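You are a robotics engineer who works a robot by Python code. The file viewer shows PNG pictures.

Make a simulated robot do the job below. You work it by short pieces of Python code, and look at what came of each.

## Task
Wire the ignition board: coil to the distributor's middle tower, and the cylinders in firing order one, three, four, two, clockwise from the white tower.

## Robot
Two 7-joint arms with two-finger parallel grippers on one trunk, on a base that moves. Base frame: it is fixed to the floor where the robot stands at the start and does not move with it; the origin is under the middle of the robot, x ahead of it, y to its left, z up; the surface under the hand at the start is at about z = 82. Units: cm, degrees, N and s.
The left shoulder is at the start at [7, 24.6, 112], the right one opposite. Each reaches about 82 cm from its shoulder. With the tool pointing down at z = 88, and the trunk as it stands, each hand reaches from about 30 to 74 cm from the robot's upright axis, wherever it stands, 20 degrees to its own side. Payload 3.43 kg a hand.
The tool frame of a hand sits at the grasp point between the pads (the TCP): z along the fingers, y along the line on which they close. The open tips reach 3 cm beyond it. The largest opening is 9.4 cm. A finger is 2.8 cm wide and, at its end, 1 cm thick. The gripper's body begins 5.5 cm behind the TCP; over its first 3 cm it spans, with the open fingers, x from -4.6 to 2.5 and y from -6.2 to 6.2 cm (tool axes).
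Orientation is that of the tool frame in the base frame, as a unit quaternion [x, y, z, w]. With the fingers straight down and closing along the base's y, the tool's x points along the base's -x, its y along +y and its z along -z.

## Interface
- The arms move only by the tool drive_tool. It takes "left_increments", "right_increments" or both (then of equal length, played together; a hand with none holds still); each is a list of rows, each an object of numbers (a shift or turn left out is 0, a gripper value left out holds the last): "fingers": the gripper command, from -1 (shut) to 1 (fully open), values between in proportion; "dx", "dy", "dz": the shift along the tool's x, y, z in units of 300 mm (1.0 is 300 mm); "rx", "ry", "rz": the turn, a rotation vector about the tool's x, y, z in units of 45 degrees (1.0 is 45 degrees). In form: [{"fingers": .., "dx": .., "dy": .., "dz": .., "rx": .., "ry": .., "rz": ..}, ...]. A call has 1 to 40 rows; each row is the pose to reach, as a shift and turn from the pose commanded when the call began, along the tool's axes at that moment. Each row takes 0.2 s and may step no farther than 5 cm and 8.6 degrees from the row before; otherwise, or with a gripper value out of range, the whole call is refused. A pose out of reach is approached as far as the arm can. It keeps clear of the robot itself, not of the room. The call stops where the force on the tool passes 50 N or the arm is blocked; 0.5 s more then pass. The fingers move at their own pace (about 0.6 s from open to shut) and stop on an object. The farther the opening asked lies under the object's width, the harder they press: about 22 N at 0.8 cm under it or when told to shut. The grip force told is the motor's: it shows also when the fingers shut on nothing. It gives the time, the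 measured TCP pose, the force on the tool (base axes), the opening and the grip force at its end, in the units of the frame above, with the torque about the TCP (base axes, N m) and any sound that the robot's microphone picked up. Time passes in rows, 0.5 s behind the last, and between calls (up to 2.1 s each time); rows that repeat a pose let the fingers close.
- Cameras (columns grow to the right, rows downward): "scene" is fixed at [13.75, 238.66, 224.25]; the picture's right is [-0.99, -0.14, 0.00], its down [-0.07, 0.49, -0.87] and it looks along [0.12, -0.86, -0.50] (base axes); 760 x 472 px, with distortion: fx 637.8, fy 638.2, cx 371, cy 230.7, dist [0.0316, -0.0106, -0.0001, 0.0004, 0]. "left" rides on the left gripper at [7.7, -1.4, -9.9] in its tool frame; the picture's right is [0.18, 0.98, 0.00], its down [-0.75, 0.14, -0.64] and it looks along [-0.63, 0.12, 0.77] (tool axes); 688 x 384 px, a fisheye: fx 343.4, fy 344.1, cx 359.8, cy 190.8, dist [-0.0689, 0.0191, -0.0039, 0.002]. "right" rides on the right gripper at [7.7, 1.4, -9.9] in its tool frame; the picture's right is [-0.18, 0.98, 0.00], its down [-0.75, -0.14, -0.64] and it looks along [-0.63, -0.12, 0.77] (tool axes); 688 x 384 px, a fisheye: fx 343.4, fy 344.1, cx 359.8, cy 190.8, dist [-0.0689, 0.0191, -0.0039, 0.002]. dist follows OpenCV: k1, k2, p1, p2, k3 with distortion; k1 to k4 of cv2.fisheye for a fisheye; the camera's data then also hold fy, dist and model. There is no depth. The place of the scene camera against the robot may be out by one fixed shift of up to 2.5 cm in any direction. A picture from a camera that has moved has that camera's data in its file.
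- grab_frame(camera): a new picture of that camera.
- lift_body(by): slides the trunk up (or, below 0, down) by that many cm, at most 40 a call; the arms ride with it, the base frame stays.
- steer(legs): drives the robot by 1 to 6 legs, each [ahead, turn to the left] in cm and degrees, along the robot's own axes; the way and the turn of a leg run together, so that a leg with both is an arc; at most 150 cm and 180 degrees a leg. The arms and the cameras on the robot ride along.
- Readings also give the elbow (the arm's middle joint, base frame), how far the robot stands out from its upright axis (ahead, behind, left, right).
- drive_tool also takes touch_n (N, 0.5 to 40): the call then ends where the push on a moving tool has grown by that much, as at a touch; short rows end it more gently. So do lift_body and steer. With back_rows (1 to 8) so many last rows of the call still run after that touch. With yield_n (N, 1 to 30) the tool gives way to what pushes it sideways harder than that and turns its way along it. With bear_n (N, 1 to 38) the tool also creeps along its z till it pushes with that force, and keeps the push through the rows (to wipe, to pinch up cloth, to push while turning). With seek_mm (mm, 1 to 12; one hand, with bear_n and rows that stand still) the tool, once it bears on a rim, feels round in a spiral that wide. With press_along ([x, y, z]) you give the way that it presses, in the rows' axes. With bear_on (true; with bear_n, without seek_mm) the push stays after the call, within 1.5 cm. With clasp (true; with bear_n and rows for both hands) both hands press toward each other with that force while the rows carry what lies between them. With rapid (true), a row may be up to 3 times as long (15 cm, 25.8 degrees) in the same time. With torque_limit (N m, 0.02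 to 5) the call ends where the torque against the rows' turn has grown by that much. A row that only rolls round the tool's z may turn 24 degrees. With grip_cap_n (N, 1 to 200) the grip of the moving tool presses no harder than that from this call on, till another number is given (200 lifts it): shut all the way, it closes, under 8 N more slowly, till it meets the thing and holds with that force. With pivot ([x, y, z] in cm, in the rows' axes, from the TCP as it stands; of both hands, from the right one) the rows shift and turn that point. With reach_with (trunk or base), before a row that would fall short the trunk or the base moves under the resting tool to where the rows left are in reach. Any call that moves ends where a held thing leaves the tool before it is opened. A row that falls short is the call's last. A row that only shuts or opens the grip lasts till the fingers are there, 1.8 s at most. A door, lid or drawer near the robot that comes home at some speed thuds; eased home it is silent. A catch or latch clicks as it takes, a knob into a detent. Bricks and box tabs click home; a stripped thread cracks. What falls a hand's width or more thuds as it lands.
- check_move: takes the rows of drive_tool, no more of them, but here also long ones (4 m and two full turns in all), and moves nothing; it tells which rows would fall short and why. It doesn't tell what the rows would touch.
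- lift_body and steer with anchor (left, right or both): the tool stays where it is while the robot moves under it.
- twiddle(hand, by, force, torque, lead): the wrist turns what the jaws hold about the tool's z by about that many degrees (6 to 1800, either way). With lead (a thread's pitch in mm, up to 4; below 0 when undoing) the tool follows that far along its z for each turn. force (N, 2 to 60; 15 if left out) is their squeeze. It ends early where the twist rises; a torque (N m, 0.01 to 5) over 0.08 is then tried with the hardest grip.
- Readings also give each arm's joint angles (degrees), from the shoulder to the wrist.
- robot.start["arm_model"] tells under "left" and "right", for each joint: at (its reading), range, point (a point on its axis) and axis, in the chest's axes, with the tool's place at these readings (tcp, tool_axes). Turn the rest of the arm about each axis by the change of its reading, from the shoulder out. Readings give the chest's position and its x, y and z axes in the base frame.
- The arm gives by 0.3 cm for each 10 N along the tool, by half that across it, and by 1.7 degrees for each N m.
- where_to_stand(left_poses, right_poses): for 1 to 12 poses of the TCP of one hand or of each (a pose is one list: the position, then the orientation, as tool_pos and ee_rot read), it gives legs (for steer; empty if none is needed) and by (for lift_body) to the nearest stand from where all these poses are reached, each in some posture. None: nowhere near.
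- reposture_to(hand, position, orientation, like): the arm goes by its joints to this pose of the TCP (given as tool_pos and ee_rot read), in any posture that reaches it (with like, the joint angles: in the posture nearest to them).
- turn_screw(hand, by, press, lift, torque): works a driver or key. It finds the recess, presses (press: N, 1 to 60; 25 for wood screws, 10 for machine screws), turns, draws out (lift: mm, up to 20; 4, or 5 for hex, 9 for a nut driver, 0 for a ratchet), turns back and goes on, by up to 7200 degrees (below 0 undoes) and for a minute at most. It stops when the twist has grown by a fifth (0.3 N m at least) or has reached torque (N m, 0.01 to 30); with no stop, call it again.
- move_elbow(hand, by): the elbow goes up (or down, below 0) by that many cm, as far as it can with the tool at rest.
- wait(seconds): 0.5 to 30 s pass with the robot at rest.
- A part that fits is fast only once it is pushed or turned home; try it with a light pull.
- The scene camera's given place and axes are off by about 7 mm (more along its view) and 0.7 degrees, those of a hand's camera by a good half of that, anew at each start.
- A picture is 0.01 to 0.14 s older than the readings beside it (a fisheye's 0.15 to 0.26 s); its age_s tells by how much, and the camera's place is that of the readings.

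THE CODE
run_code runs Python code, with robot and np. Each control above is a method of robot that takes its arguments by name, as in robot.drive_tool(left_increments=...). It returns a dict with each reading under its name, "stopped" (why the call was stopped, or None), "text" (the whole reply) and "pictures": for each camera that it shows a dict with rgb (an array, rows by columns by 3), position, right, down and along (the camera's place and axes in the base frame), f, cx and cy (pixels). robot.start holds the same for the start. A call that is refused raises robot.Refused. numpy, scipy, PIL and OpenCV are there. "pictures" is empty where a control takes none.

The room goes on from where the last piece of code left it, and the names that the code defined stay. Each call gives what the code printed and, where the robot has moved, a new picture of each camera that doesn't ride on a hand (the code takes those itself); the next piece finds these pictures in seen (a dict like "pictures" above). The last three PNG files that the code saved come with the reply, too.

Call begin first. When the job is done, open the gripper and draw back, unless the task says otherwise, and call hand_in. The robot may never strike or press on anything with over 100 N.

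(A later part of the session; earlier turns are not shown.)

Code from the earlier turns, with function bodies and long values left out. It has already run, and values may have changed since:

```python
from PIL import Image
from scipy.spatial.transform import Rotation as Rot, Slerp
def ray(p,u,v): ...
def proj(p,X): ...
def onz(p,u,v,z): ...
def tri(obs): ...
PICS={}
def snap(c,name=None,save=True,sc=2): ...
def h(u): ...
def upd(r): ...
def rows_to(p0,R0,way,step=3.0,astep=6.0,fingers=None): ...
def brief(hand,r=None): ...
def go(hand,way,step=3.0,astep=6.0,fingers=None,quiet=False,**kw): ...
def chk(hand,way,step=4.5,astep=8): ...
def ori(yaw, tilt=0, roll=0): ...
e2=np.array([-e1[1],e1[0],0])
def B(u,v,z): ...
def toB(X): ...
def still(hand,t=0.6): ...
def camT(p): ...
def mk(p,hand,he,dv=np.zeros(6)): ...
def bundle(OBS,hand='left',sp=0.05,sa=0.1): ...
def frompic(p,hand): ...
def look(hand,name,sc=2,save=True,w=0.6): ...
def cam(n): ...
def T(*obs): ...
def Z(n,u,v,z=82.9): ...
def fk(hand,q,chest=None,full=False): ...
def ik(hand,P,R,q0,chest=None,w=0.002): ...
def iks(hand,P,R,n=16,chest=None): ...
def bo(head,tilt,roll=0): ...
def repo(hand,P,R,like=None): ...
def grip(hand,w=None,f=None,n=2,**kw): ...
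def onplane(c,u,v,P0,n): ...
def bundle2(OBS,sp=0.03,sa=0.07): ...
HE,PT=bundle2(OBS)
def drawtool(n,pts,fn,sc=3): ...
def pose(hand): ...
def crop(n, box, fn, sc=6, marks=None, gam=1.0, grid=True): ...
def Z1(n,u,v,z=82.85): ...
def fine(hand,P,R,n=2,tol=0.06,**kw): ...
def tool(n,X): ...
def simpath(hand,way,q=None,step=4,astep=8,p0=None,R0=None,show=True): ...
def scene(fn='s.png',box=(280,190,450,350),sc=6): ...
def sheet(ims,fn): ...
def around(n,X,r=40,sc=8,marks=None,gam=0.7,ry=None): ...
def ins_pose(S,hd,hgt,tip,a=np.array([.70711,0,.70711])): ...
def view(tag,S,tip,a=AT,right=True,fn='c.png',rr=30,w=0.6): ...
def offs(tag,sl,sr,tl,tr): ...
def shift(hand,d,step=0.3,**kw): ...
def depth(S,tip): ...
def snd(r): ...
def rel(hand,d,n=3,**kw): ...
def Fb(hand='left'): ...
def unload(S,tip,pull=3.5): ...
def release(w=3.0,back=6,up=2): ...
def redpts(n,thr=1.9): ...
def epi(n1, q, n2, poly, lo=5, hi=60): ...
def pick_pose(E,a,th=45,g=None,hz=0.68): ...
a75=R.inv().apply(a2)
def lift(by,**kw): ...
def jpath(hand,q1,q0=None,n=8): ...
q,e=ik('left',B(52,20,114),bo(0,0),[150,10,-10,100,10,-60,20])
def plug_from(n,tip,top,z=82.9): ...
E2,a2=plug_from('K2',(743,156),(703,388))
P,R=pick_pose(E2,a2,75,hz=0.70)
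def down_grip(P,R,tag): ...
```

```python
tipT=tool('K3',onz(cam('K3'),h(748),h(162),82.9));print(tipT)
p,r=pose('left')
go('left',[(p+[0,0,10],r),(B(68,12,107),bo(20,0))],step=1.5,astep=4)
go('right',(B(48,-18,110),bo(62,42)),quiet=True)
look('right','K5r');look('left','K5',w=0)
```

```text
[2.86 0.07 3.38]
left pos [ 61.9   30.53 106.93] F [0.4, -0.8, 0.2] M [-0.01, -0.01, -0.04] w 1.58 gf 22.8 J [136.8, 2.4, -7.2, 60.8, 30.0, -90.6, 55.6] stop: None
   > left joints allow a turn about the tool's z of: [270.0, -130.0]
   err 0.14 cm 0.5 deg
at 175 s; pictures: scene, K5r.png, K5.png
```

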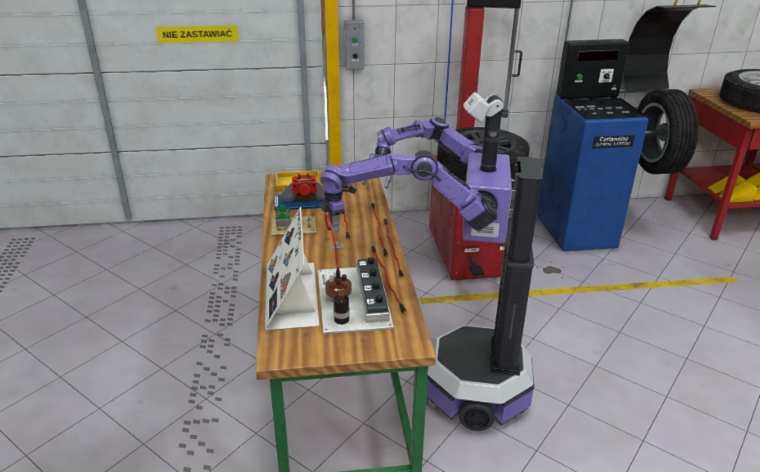

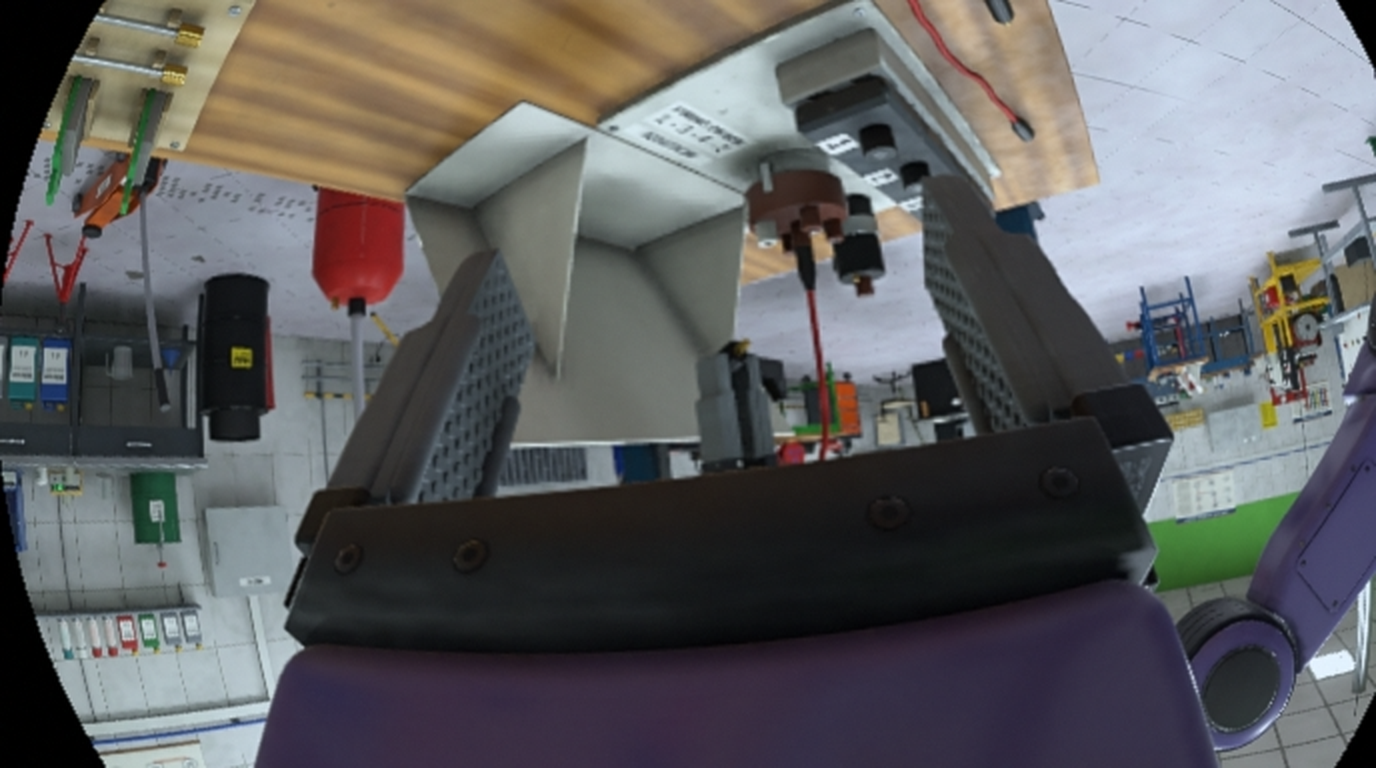

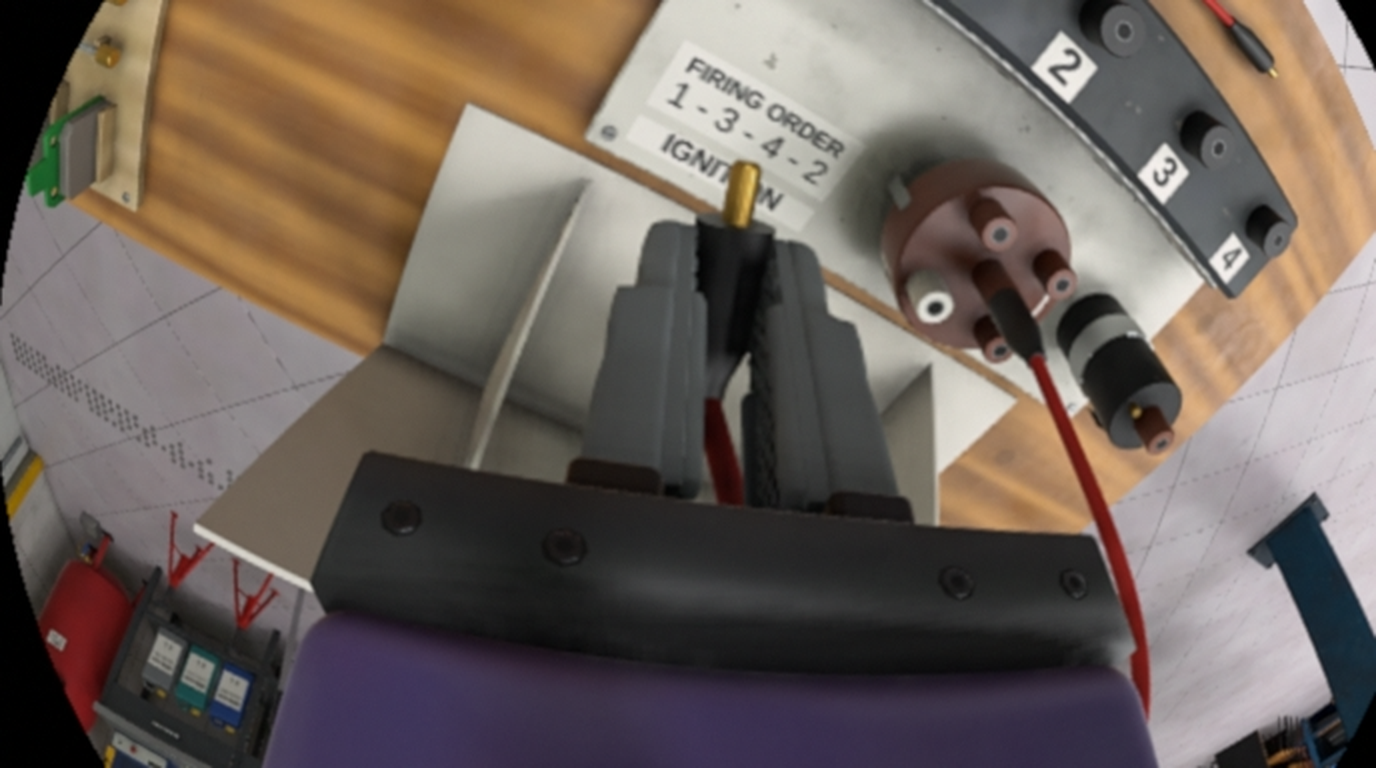

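```python
PC,RC=ins_pose(PT['C'],-45,3,tipT,a75)
way=[(B(60,17,105),bo(10,5)),(B(58,30,105),bo(-20,28)),(B(61,43,105),bo(-45,60)),(PC+[0,0,2],RC),(PC,RC)]
chk('left',way+[(PC-[0,0,5],RC)])
go('left',way[:2],step=1.5,astep=4)
go('left',way[2:],step=1.5,astep=4)
go('right',(B(52,2,110),bo(70,50)),quiet=True)
look('left','K6');look('right','K6r',w=0)
scene()
```

```text
19 every row is in reach
left pos [ 47.47  45.03 104.81] F [-0.4, -0.3, 0.3] M [0.0, 0.0, 0.02] w 1.58 gf 21.9 J [169.9, 9.0, -32.2, 113.9, 37.6, -39.0, -48.3] stop: None
   > left joints allow a turn about the tool's z of: [120.0, -240.0]
   err 0.30 cm 0.4 deg
left pos [ 51.25  60.26 101.34] F [-0.5, -0.3, -0.7] M [-0.01, 0.01, 0.0] w 1.58 gf 21.6 J [152.7, 52.5, -36.9, 76.0, 89.4, -81.0, -103.9] stop: None
   > left joints allow a turn about the tool's z of: [70.0, -270.0]
   err 0.28 cm 0.2 deg
at 185 s; pictures: scene, K6.png, K6r.png, s.png
```

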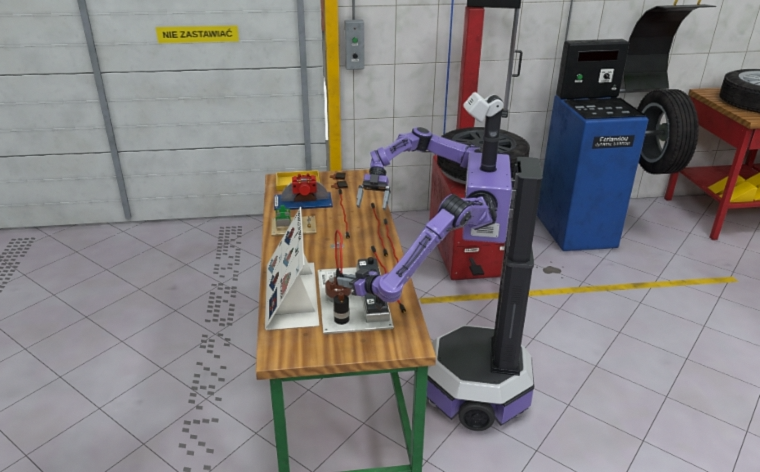

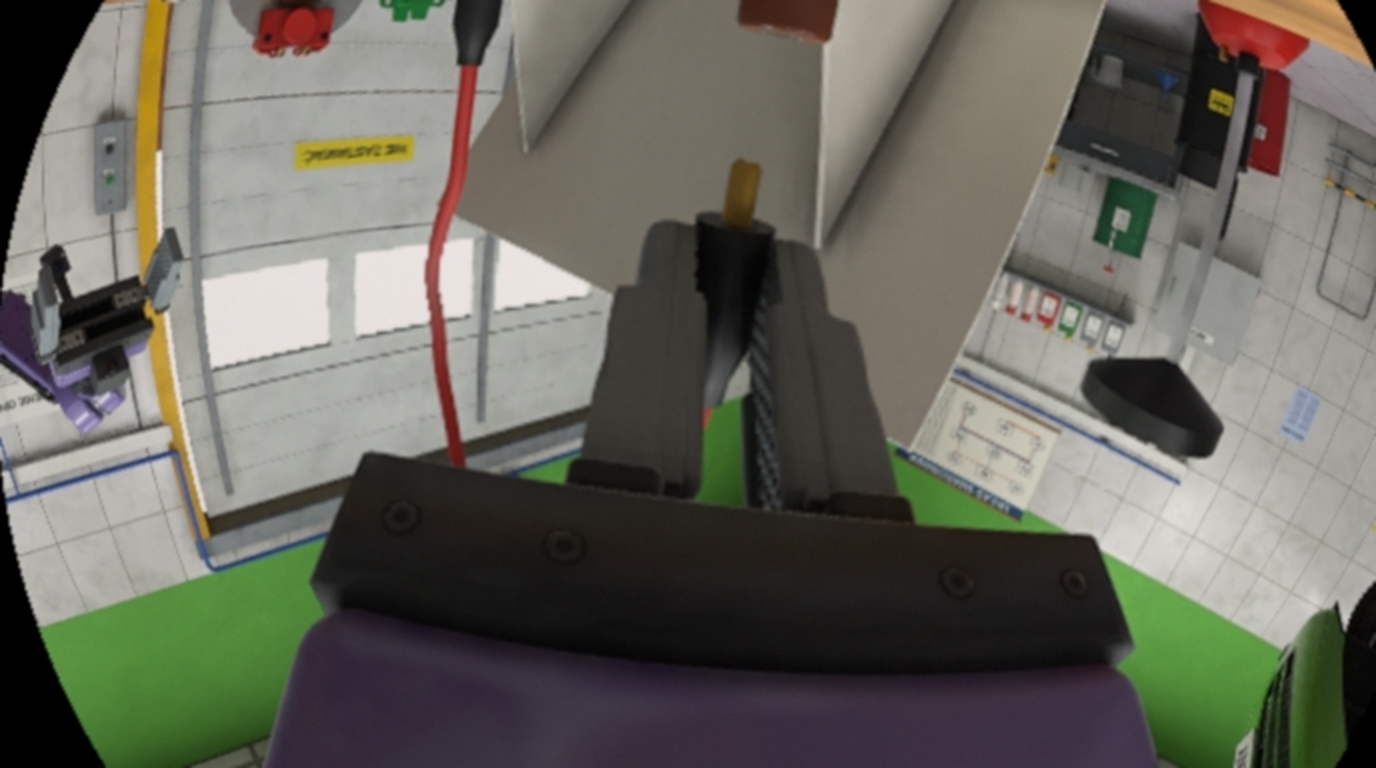

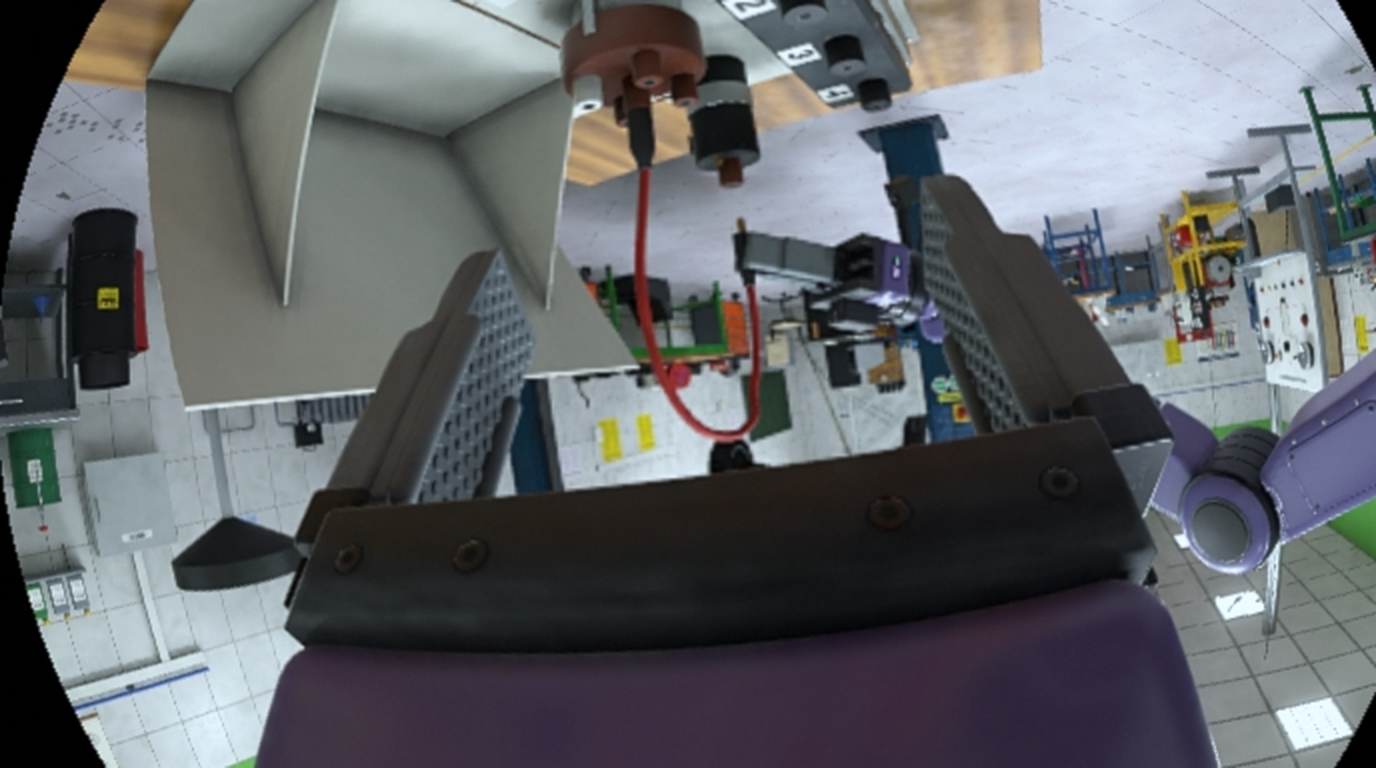

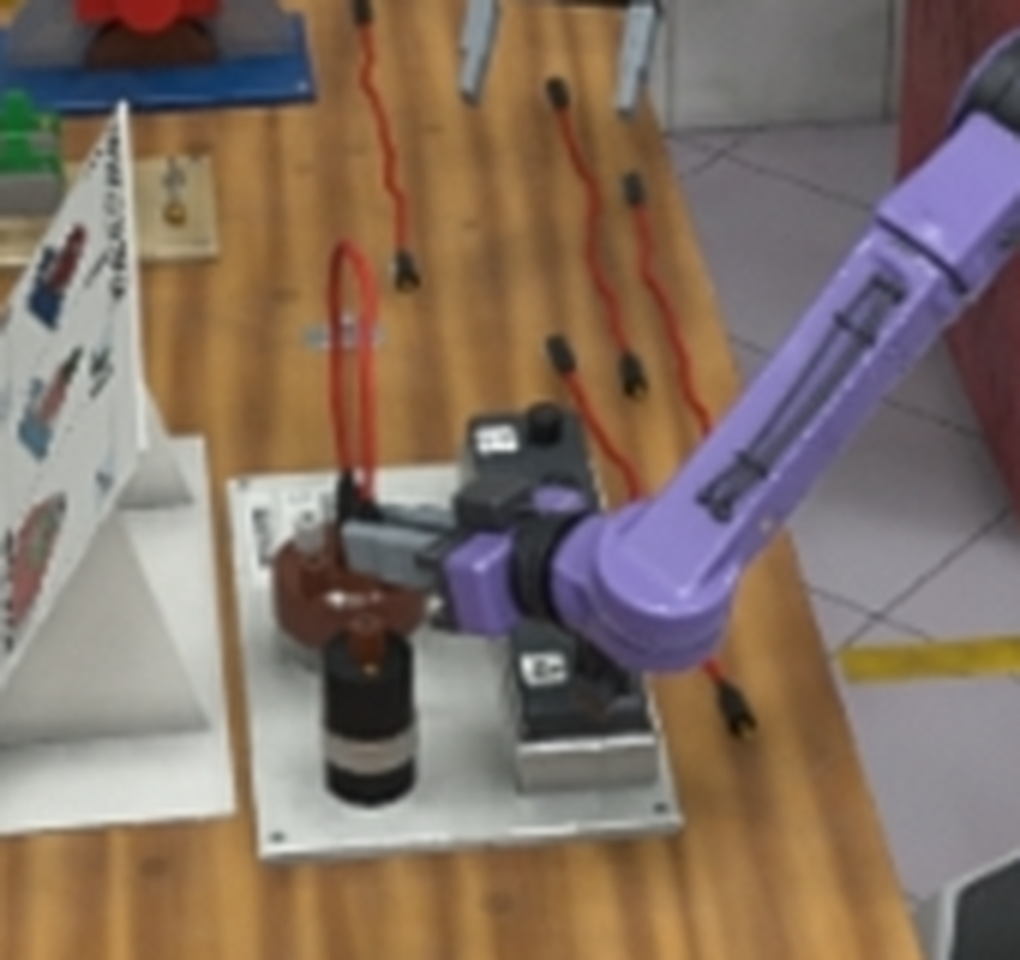

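```python
P,R=ins_pose(PT['C'],-45,0.7,tipT,a75)
go('left',(P,R),step=0.5,touch_n=4,quiet=True)
view('K7',PT['C'],tipT,a75,rr=24)
Image.open('c.png').save('c.png')
tp,tR=PICS['K7']['tp'],PICS['K7']['tR']
around('K7r',tp+tR.apply(tipT-2.5*a75),36,12,[tp+tR.apply(tipT-k*a75) for k in (0,1.43,5.83)]).save('d.png')
```

```text
tip-socket (bench) [0.12 0.03 0.63] axis [ 0. -0. -1.] F [ 1.46  0.73 -0.1 ] socket px [374.22  66.47] tip px [373.75  80.75]
at 187 s; pictures: scene, c.png, d.png
```

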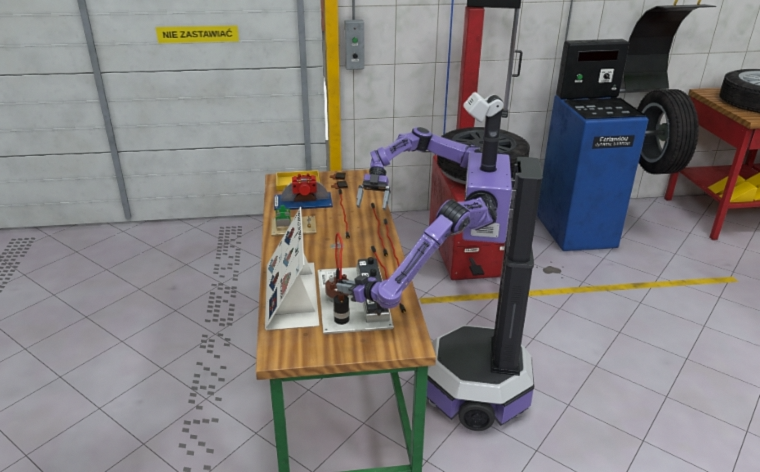

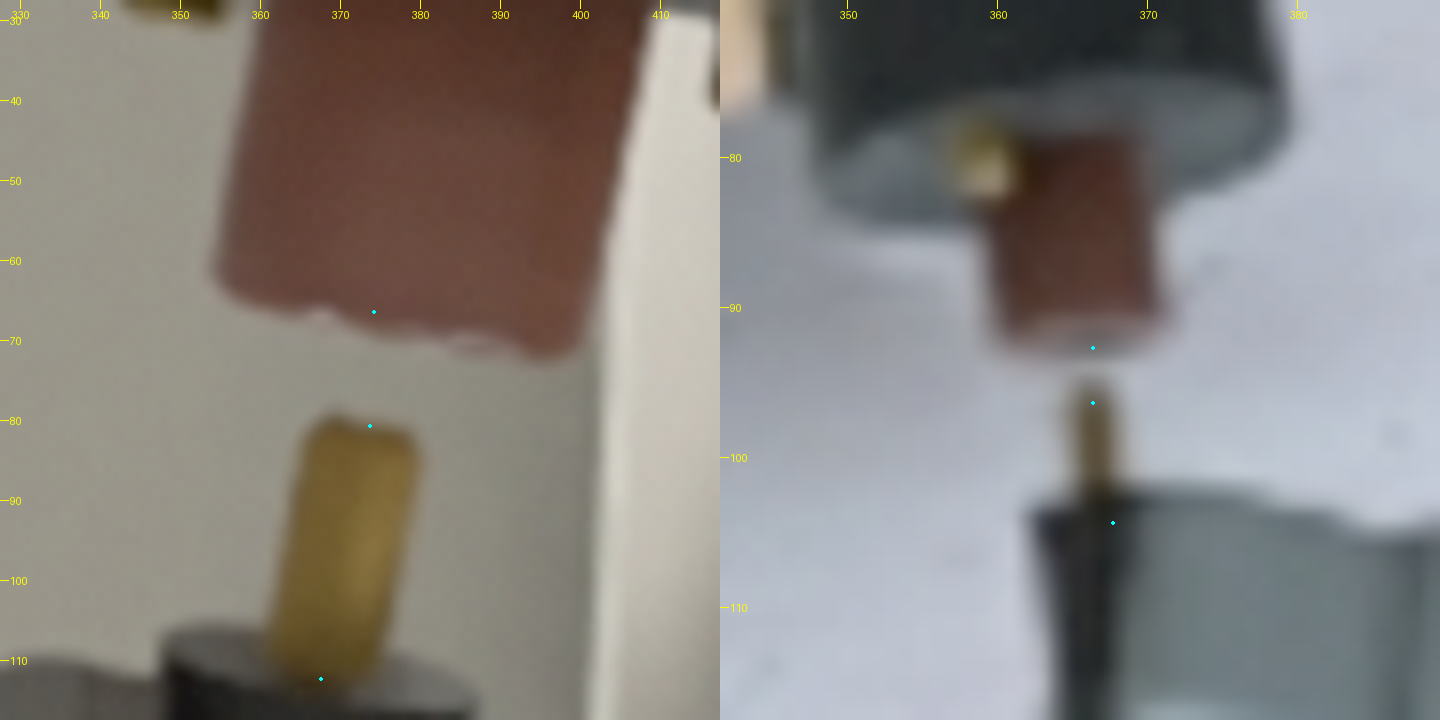

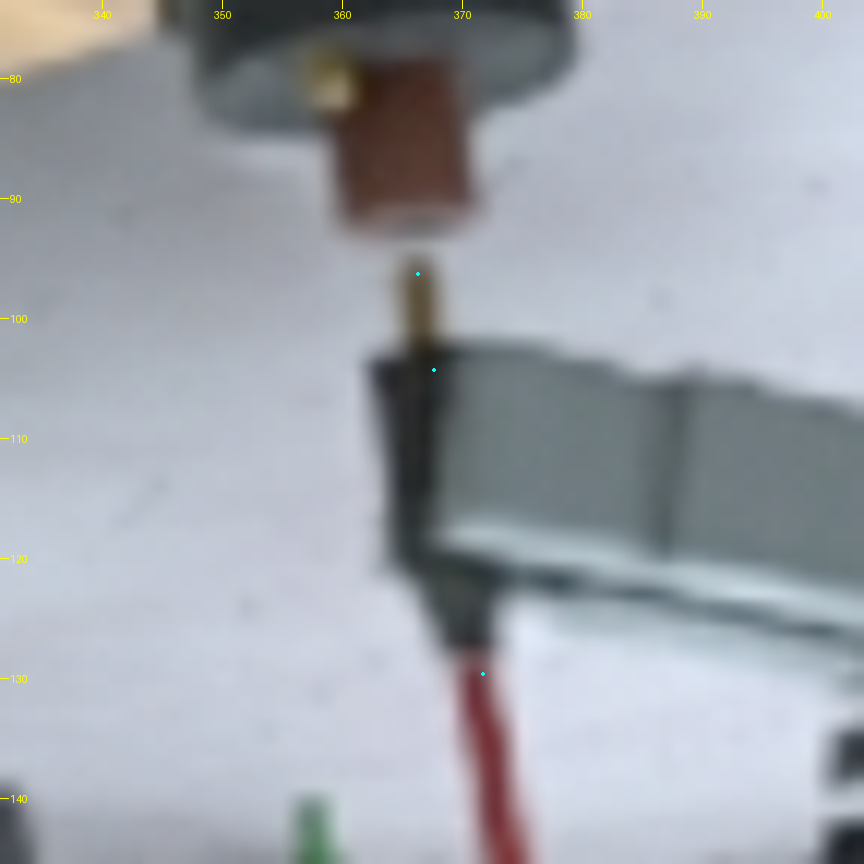

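```python
d=offs('K7',(377.3,67.8),(365.6,91.9),(373.2,80.3),(366.3,94.8))
def push(S,tip,fmax=24,quick=True):
    # descend with a guard, then step on until the snap
    r=shift('left',[0,0,-1.9],step=0.08,touch_n=6,quiet=True)
    dd=depth(S,tip);print('guard',dd,Fb())
    if dd[2]>-0.45: print('stopped on the rim');return False
    heard='snap' in r['text']
    for i in range(12):
        F=Fb()
        if heard or F[2]>fmax: break
        lat=np.clip(F[:2]/45,-0.08,0.08)*(np.abs(F[:2])>1.2)
        r=rel('left',B(lat[0],lat[1],-0.25 if F[2]<9 else -0.15))
        print('  ',depth(S,tip),Fb(),snd(r));heard='snap' in r['text']
    if heard and Fb()[2]<12:
        r=rel('left',[0,0,-0.2]);print('  home',depth(S,tip),Fb(),snd(r))
    return heard
shift('left',[d[0],d[1],-0.25],quiet=True)
view('K8',PT['C'],tipT,a75,rr=24)
```

```text
socket [67.98 41.83 94.66] tip [67.92 41.79 95.22] socket-tip [ 0.06  0.04 -0.56] [array([-0.2, -2.5]), array([0.1, 0.6])] [array([-0.2, -2.8]), array([0.1, 0.7])]
tip-socket (bench) [-0.   -0.    0.35] axis [ 0. -0. -1.] F [ 0.25  0.87 -0.7 ] socket px [375.4   72.91] tip px [373.75  80.75]
at 189 s; pictures: scene, c.png
```

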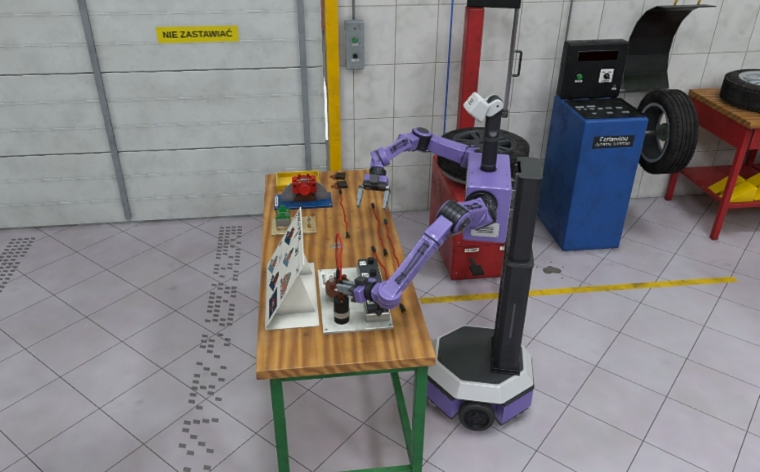

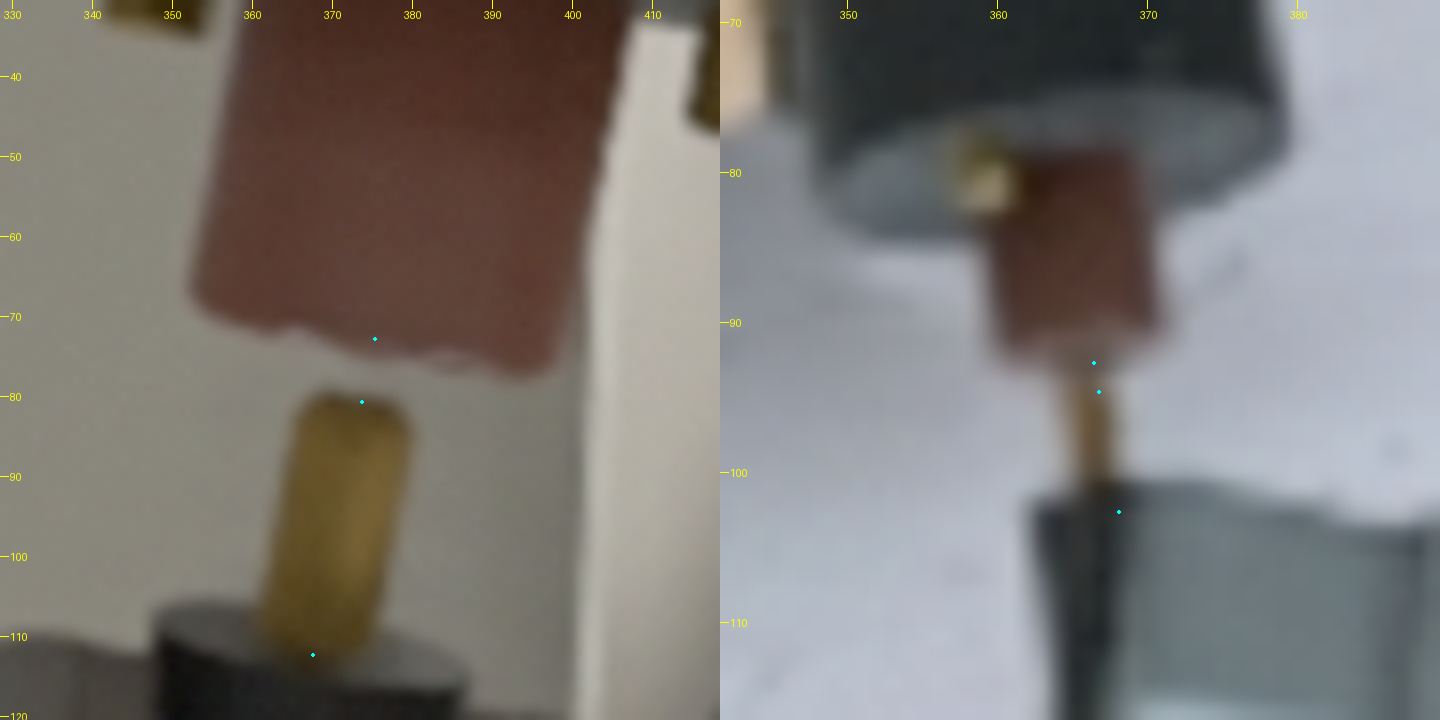

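```python
ok=push(PT['C'],tipT);print(ok)
view('K9',PT['C'],tipT,a75,rr=24)
```

```text
left pos [51.61 60.32 97.64] F [-1.0, -0.4, 0.0] M [-0.03, 0.05, -0.1] w 1.58 gf 22.0 J [145.5, 55.5, -32.3, 73.2, 90.1, -80.7, -106.7] stop: stopped in row 19 (left hand): the force on the tool changed by as much as was asked; the commanded pose now lies on the row's line, as far along as the tool got
   > left joints allow a turn about the tool's z of: [60.0, -270.0]
   > stopped in row 19 (left hand): the force on the tool changed by as much as was asked; the commanded pose now lies on the row's line, as far along as the tool got
   err 0.83 cm 0.7 deg
guard [-0.04  0.21 -0.76] [-1.07 -0.11  0.  ]
   [ 0.06  0.12 -0.74] [-1.36  2.89  6.1 ] []
   [-0.01  0.12 -0.98] [-2.42  1.73  9.3 ] []
   [ 0.02  0.07 -0.93] [-0.15  2.02 11.1 ] []
   [ 0.03  0.06 -0.95] [ 0.13  1.52 10.7 ] []
   [ 0.03  0.18 -1.02] [-1.94  0.14 12.1 ] []
   [-0.09  0.08 -1.17] [-1.99 -0.05  9.9 ] ['heard: snap']
  home [-0.14  0.18 -1.34] [-0.49 -0.27 11.5 ] []
True
tip-socket (bench) [-0.13  0.17 -1.34] axis [ 0.01 -0.01 -1.  ] F [-1.32 -0.25 13.4 ] socket px [367.17 109.25] tip px [373.75  80.75]
at 199 s; pictures: scene, c.png
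```

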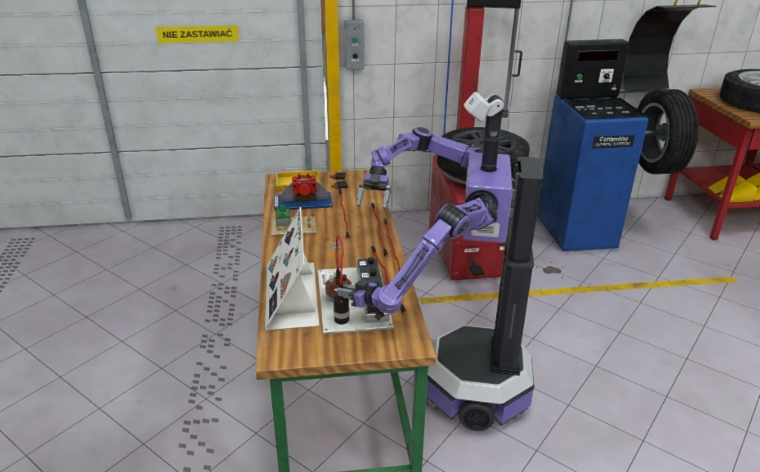

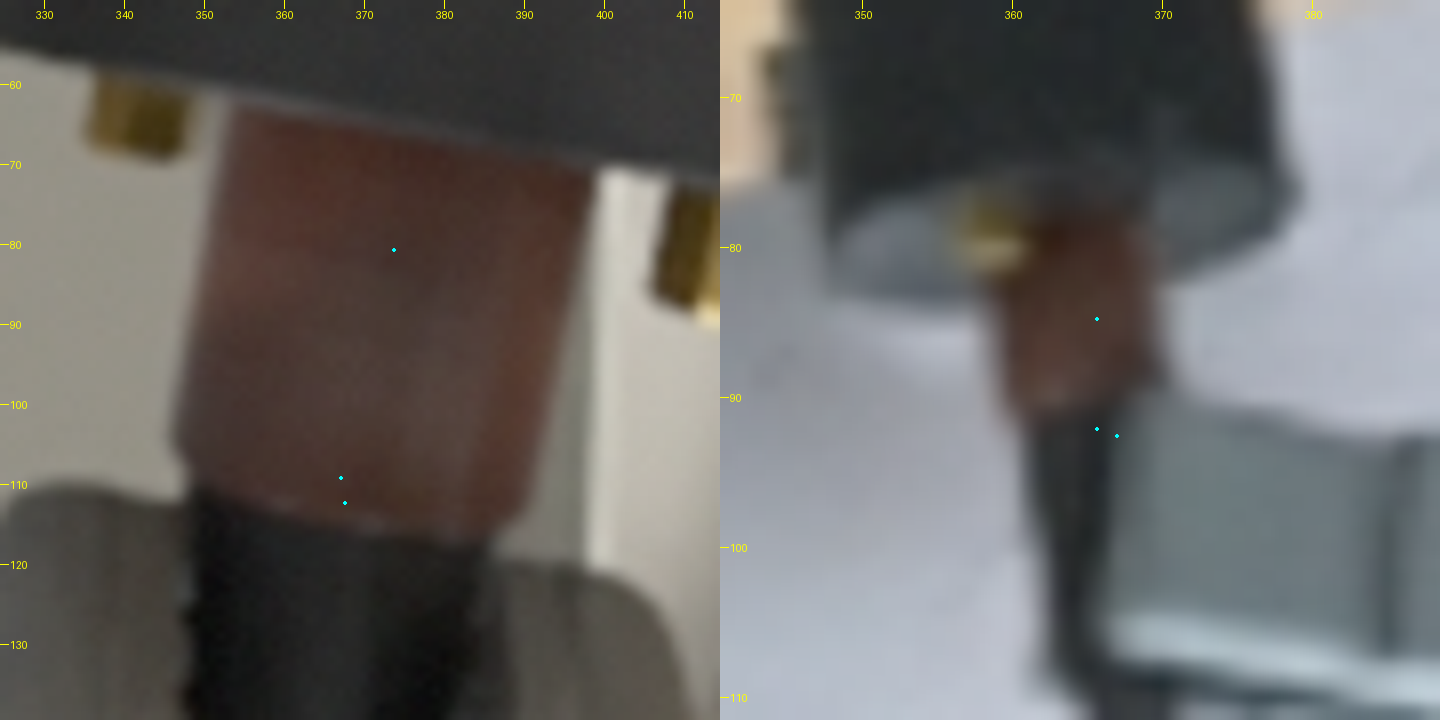

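```python
r=rel('left',[0,0,-0.2]);print(depth(PT['C'],tipT),Fb(),snd(r))
unload(PT['C'],tipT)
release(3.0,7,3)
look('left','K10');look('right','K10r',w=0)
```

```text
[ 0.05  0.16 -1.27] [ 0.21  0.36 15.7 ] []
   [-0.07  0.17 -1.3 ] [-1.94 -1.32  5.8 ] []
   [ 0.02  0.18 -1.33] [-1.71 -3.05 -2.  ] []
   [ 0.07  0.26 -1.35] [-1.47 -1.87 -3.3 ] []
pull [ 0.07  0.26 -1.34] [-1.48 -1.55 -5.6 ]
rest [-0.07  0.26 -1.41] [0.4 0.3 1.4] []
left pos [51.51 60.42 96.94] F [0.7, -0.1, -0.6] M [0.03, 0.0, 0.04] w 2.97 gf 0.1 J [144.9, 56.8, -31.3, 72.9, 89.5, -80.3, -107.6] stop: None
   > left joints allow a turn about the tool's z of: [60.0, -280.0]
left pos [ 45.68  63.68 101.56] F [0.0, 0.5, 0.2] M [0.04, 0.02, -0.01] w 2.97 gf 0.2 J [156.2, 52.6, -48.4, 74.9, 94.7, -92.2, -100.7] stop: None
   > left joints allow a turn about the tool's z of: [70.0, -270.0]
   err 0.22 cm 0.2 deg
at 209 s; pictures: scene, K10.png, K10r.png
```

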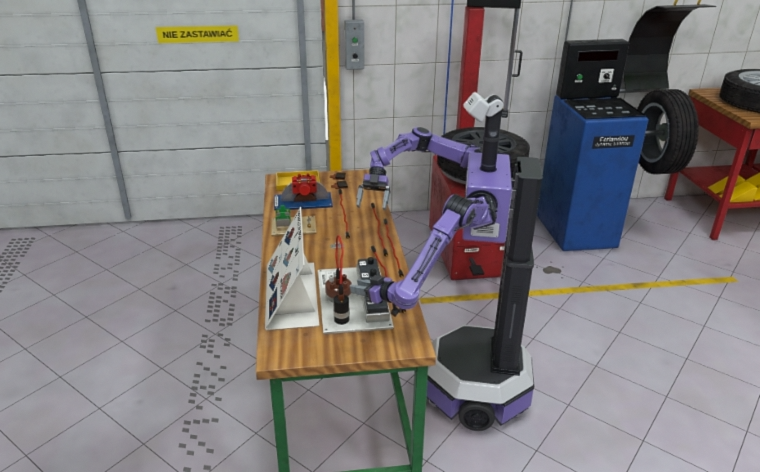

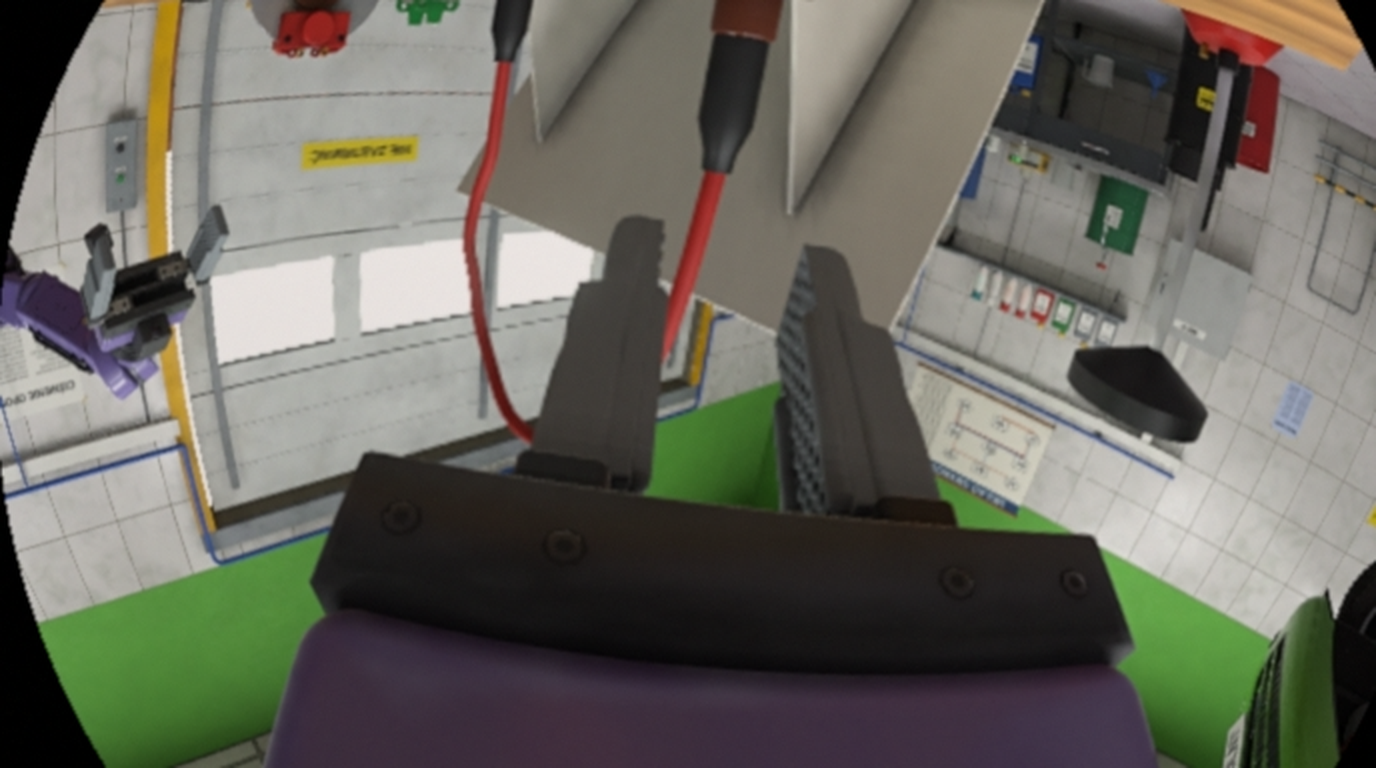

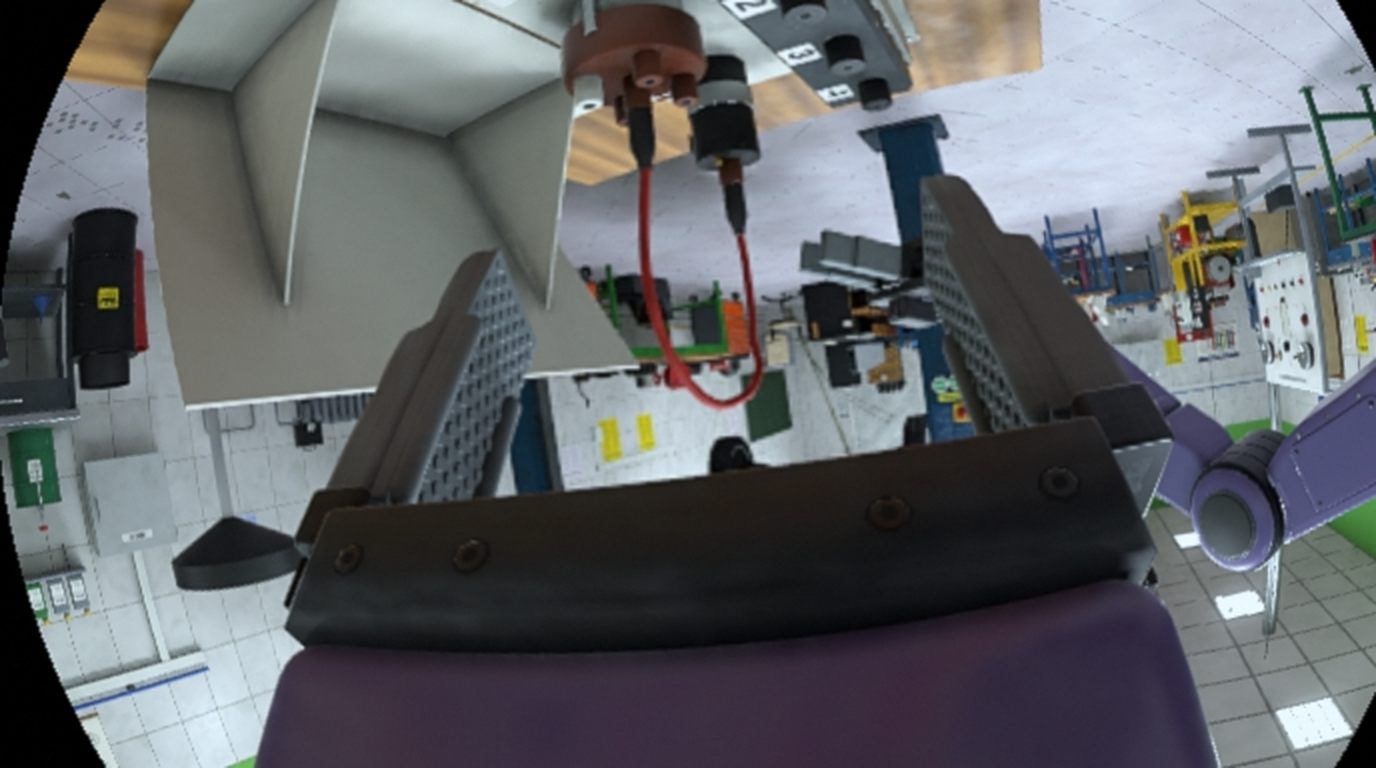

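```python
print('e+',T(('C2',236,35),('J1r',583,101),('G1l',240,182)),T(('C2',160,35),('J1r',488,41),('G1l',183,181)))
def pick_pose_m(E,a,th,g=None,hz=0.68):
    P,R=pick_pose(E,a,th,g,hz);return P,R*Rot.from_euler('z',180,degrees=True)
Pe,Re=pick_pose_m(B(60.0,-17.9,82.87),e2,70)
way=[(B(50,-14,108),bo(85,30)),(Pe+[0,0,12],Re),(Pe+[0,0,5],Re)]
chk('right',way+[(Pe,Re),(Pe+B(-4,17,2),Re)])
go('right',way,fingers=3.8/4.7-1)
look('right','E1')
```

```text
e+ (array([ 60.  , -15.82,  82.85]), [array([-0.6,  0.2]), array([ 1.2, -1.4]), array([0.3, 1.1])]) (array([ 59.9 , -21.56,  83.14]), [array([-0.5,  0.5]), array([ 1.8, -2.3]), array([0.2, 1.5])])
16 every row is in reach
right pos [63.5  -2.85 90.47] F [0.4, 0.5, 0.0] M [0.01, -0.04, 0.0] w 3.81 gf 0.1 J [89.2, 7.4, 82.1, 41.8, -36.8, -93.9, -46.7] stop: None
   > right joints allow a turn about the tool's z of: [240.0, -130.0]
   err 0.23 cm 0.3 deg
at 213 s; pictures: scene, E1.png
```

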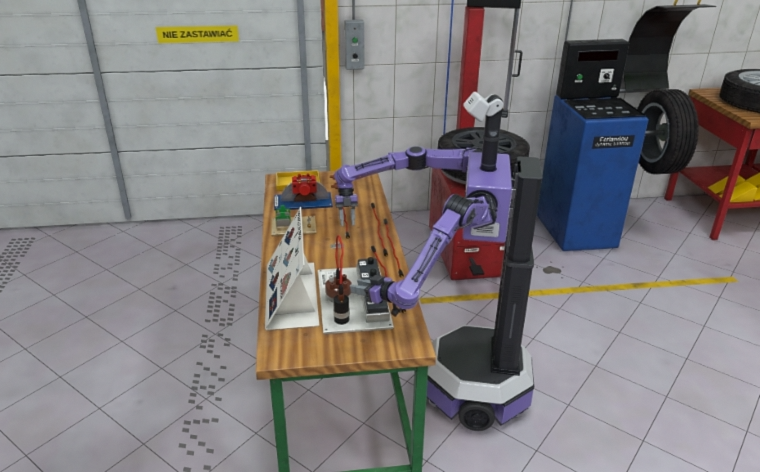

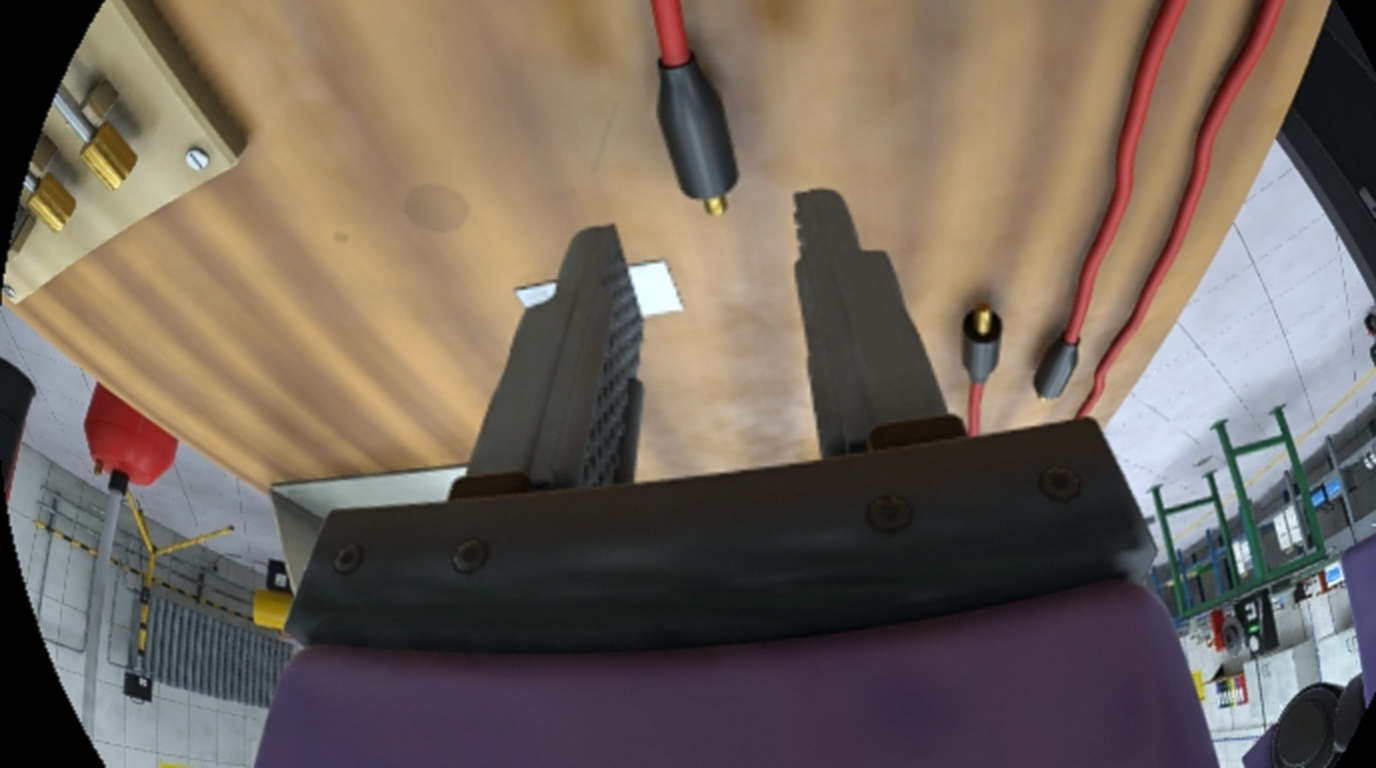

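```python
Ee,ae=plug_from('E1',(715,208),(676,62))
Pe,Re=pick_pose_m(B(60.0,-17.3,82.87),e2,70,hz=0.55)
go('right',[(Pe+[0,0,1],Re)],step=1,quiet=True)
r=go('right',(Pe,Re),step=0.15,touch_n=3,quiet=True)
if r['stopped']: rel('right',[0,0,0.1])
grip('right',f=-1,n=3)
p,r=pose('right');Pg=p.copy()
go('right',[(p+B(0,1,4),r),(p+B(-3.5,10,7),r),(p+B(-4,18,7),r)],step=1.0)
look('right','E2');scene(box=(290,160,450,320))
```

```text
tip [ 60.35 -15.92  82.9 ] top [ 60.37 -21.49  82.9 ] len 5.57 dir [-0.  1.  0.]
right pos [63.1  -2.49 85.91] F [0.9, 0.3, 0.5] M [-0.02, 0.02, 0.02] w 1.58 gf 22.1 J [85.5, 6.1, 79.7, 40.3, -39.2, -88.0, -50.5] stop: None
   > right joints allow a turn about the tool's z of: [240.0, -130.0]
right pos [54.47 13.87 92.8 ] F [-0.3, 0.7, -0.4] M [-0.03, 0.01, -0.02] w 1.57 gf 22.1 J [94.3, -6.0, 79.2, 51.7, -39.4, -84.3, -28.2] stop: None
   > right joints allow a turn about the tool's z of: [220.0, -150.0]
   err 0.25 cm 0.2 deg
at 223 s; pictures: scene, E2.png, s.png
```

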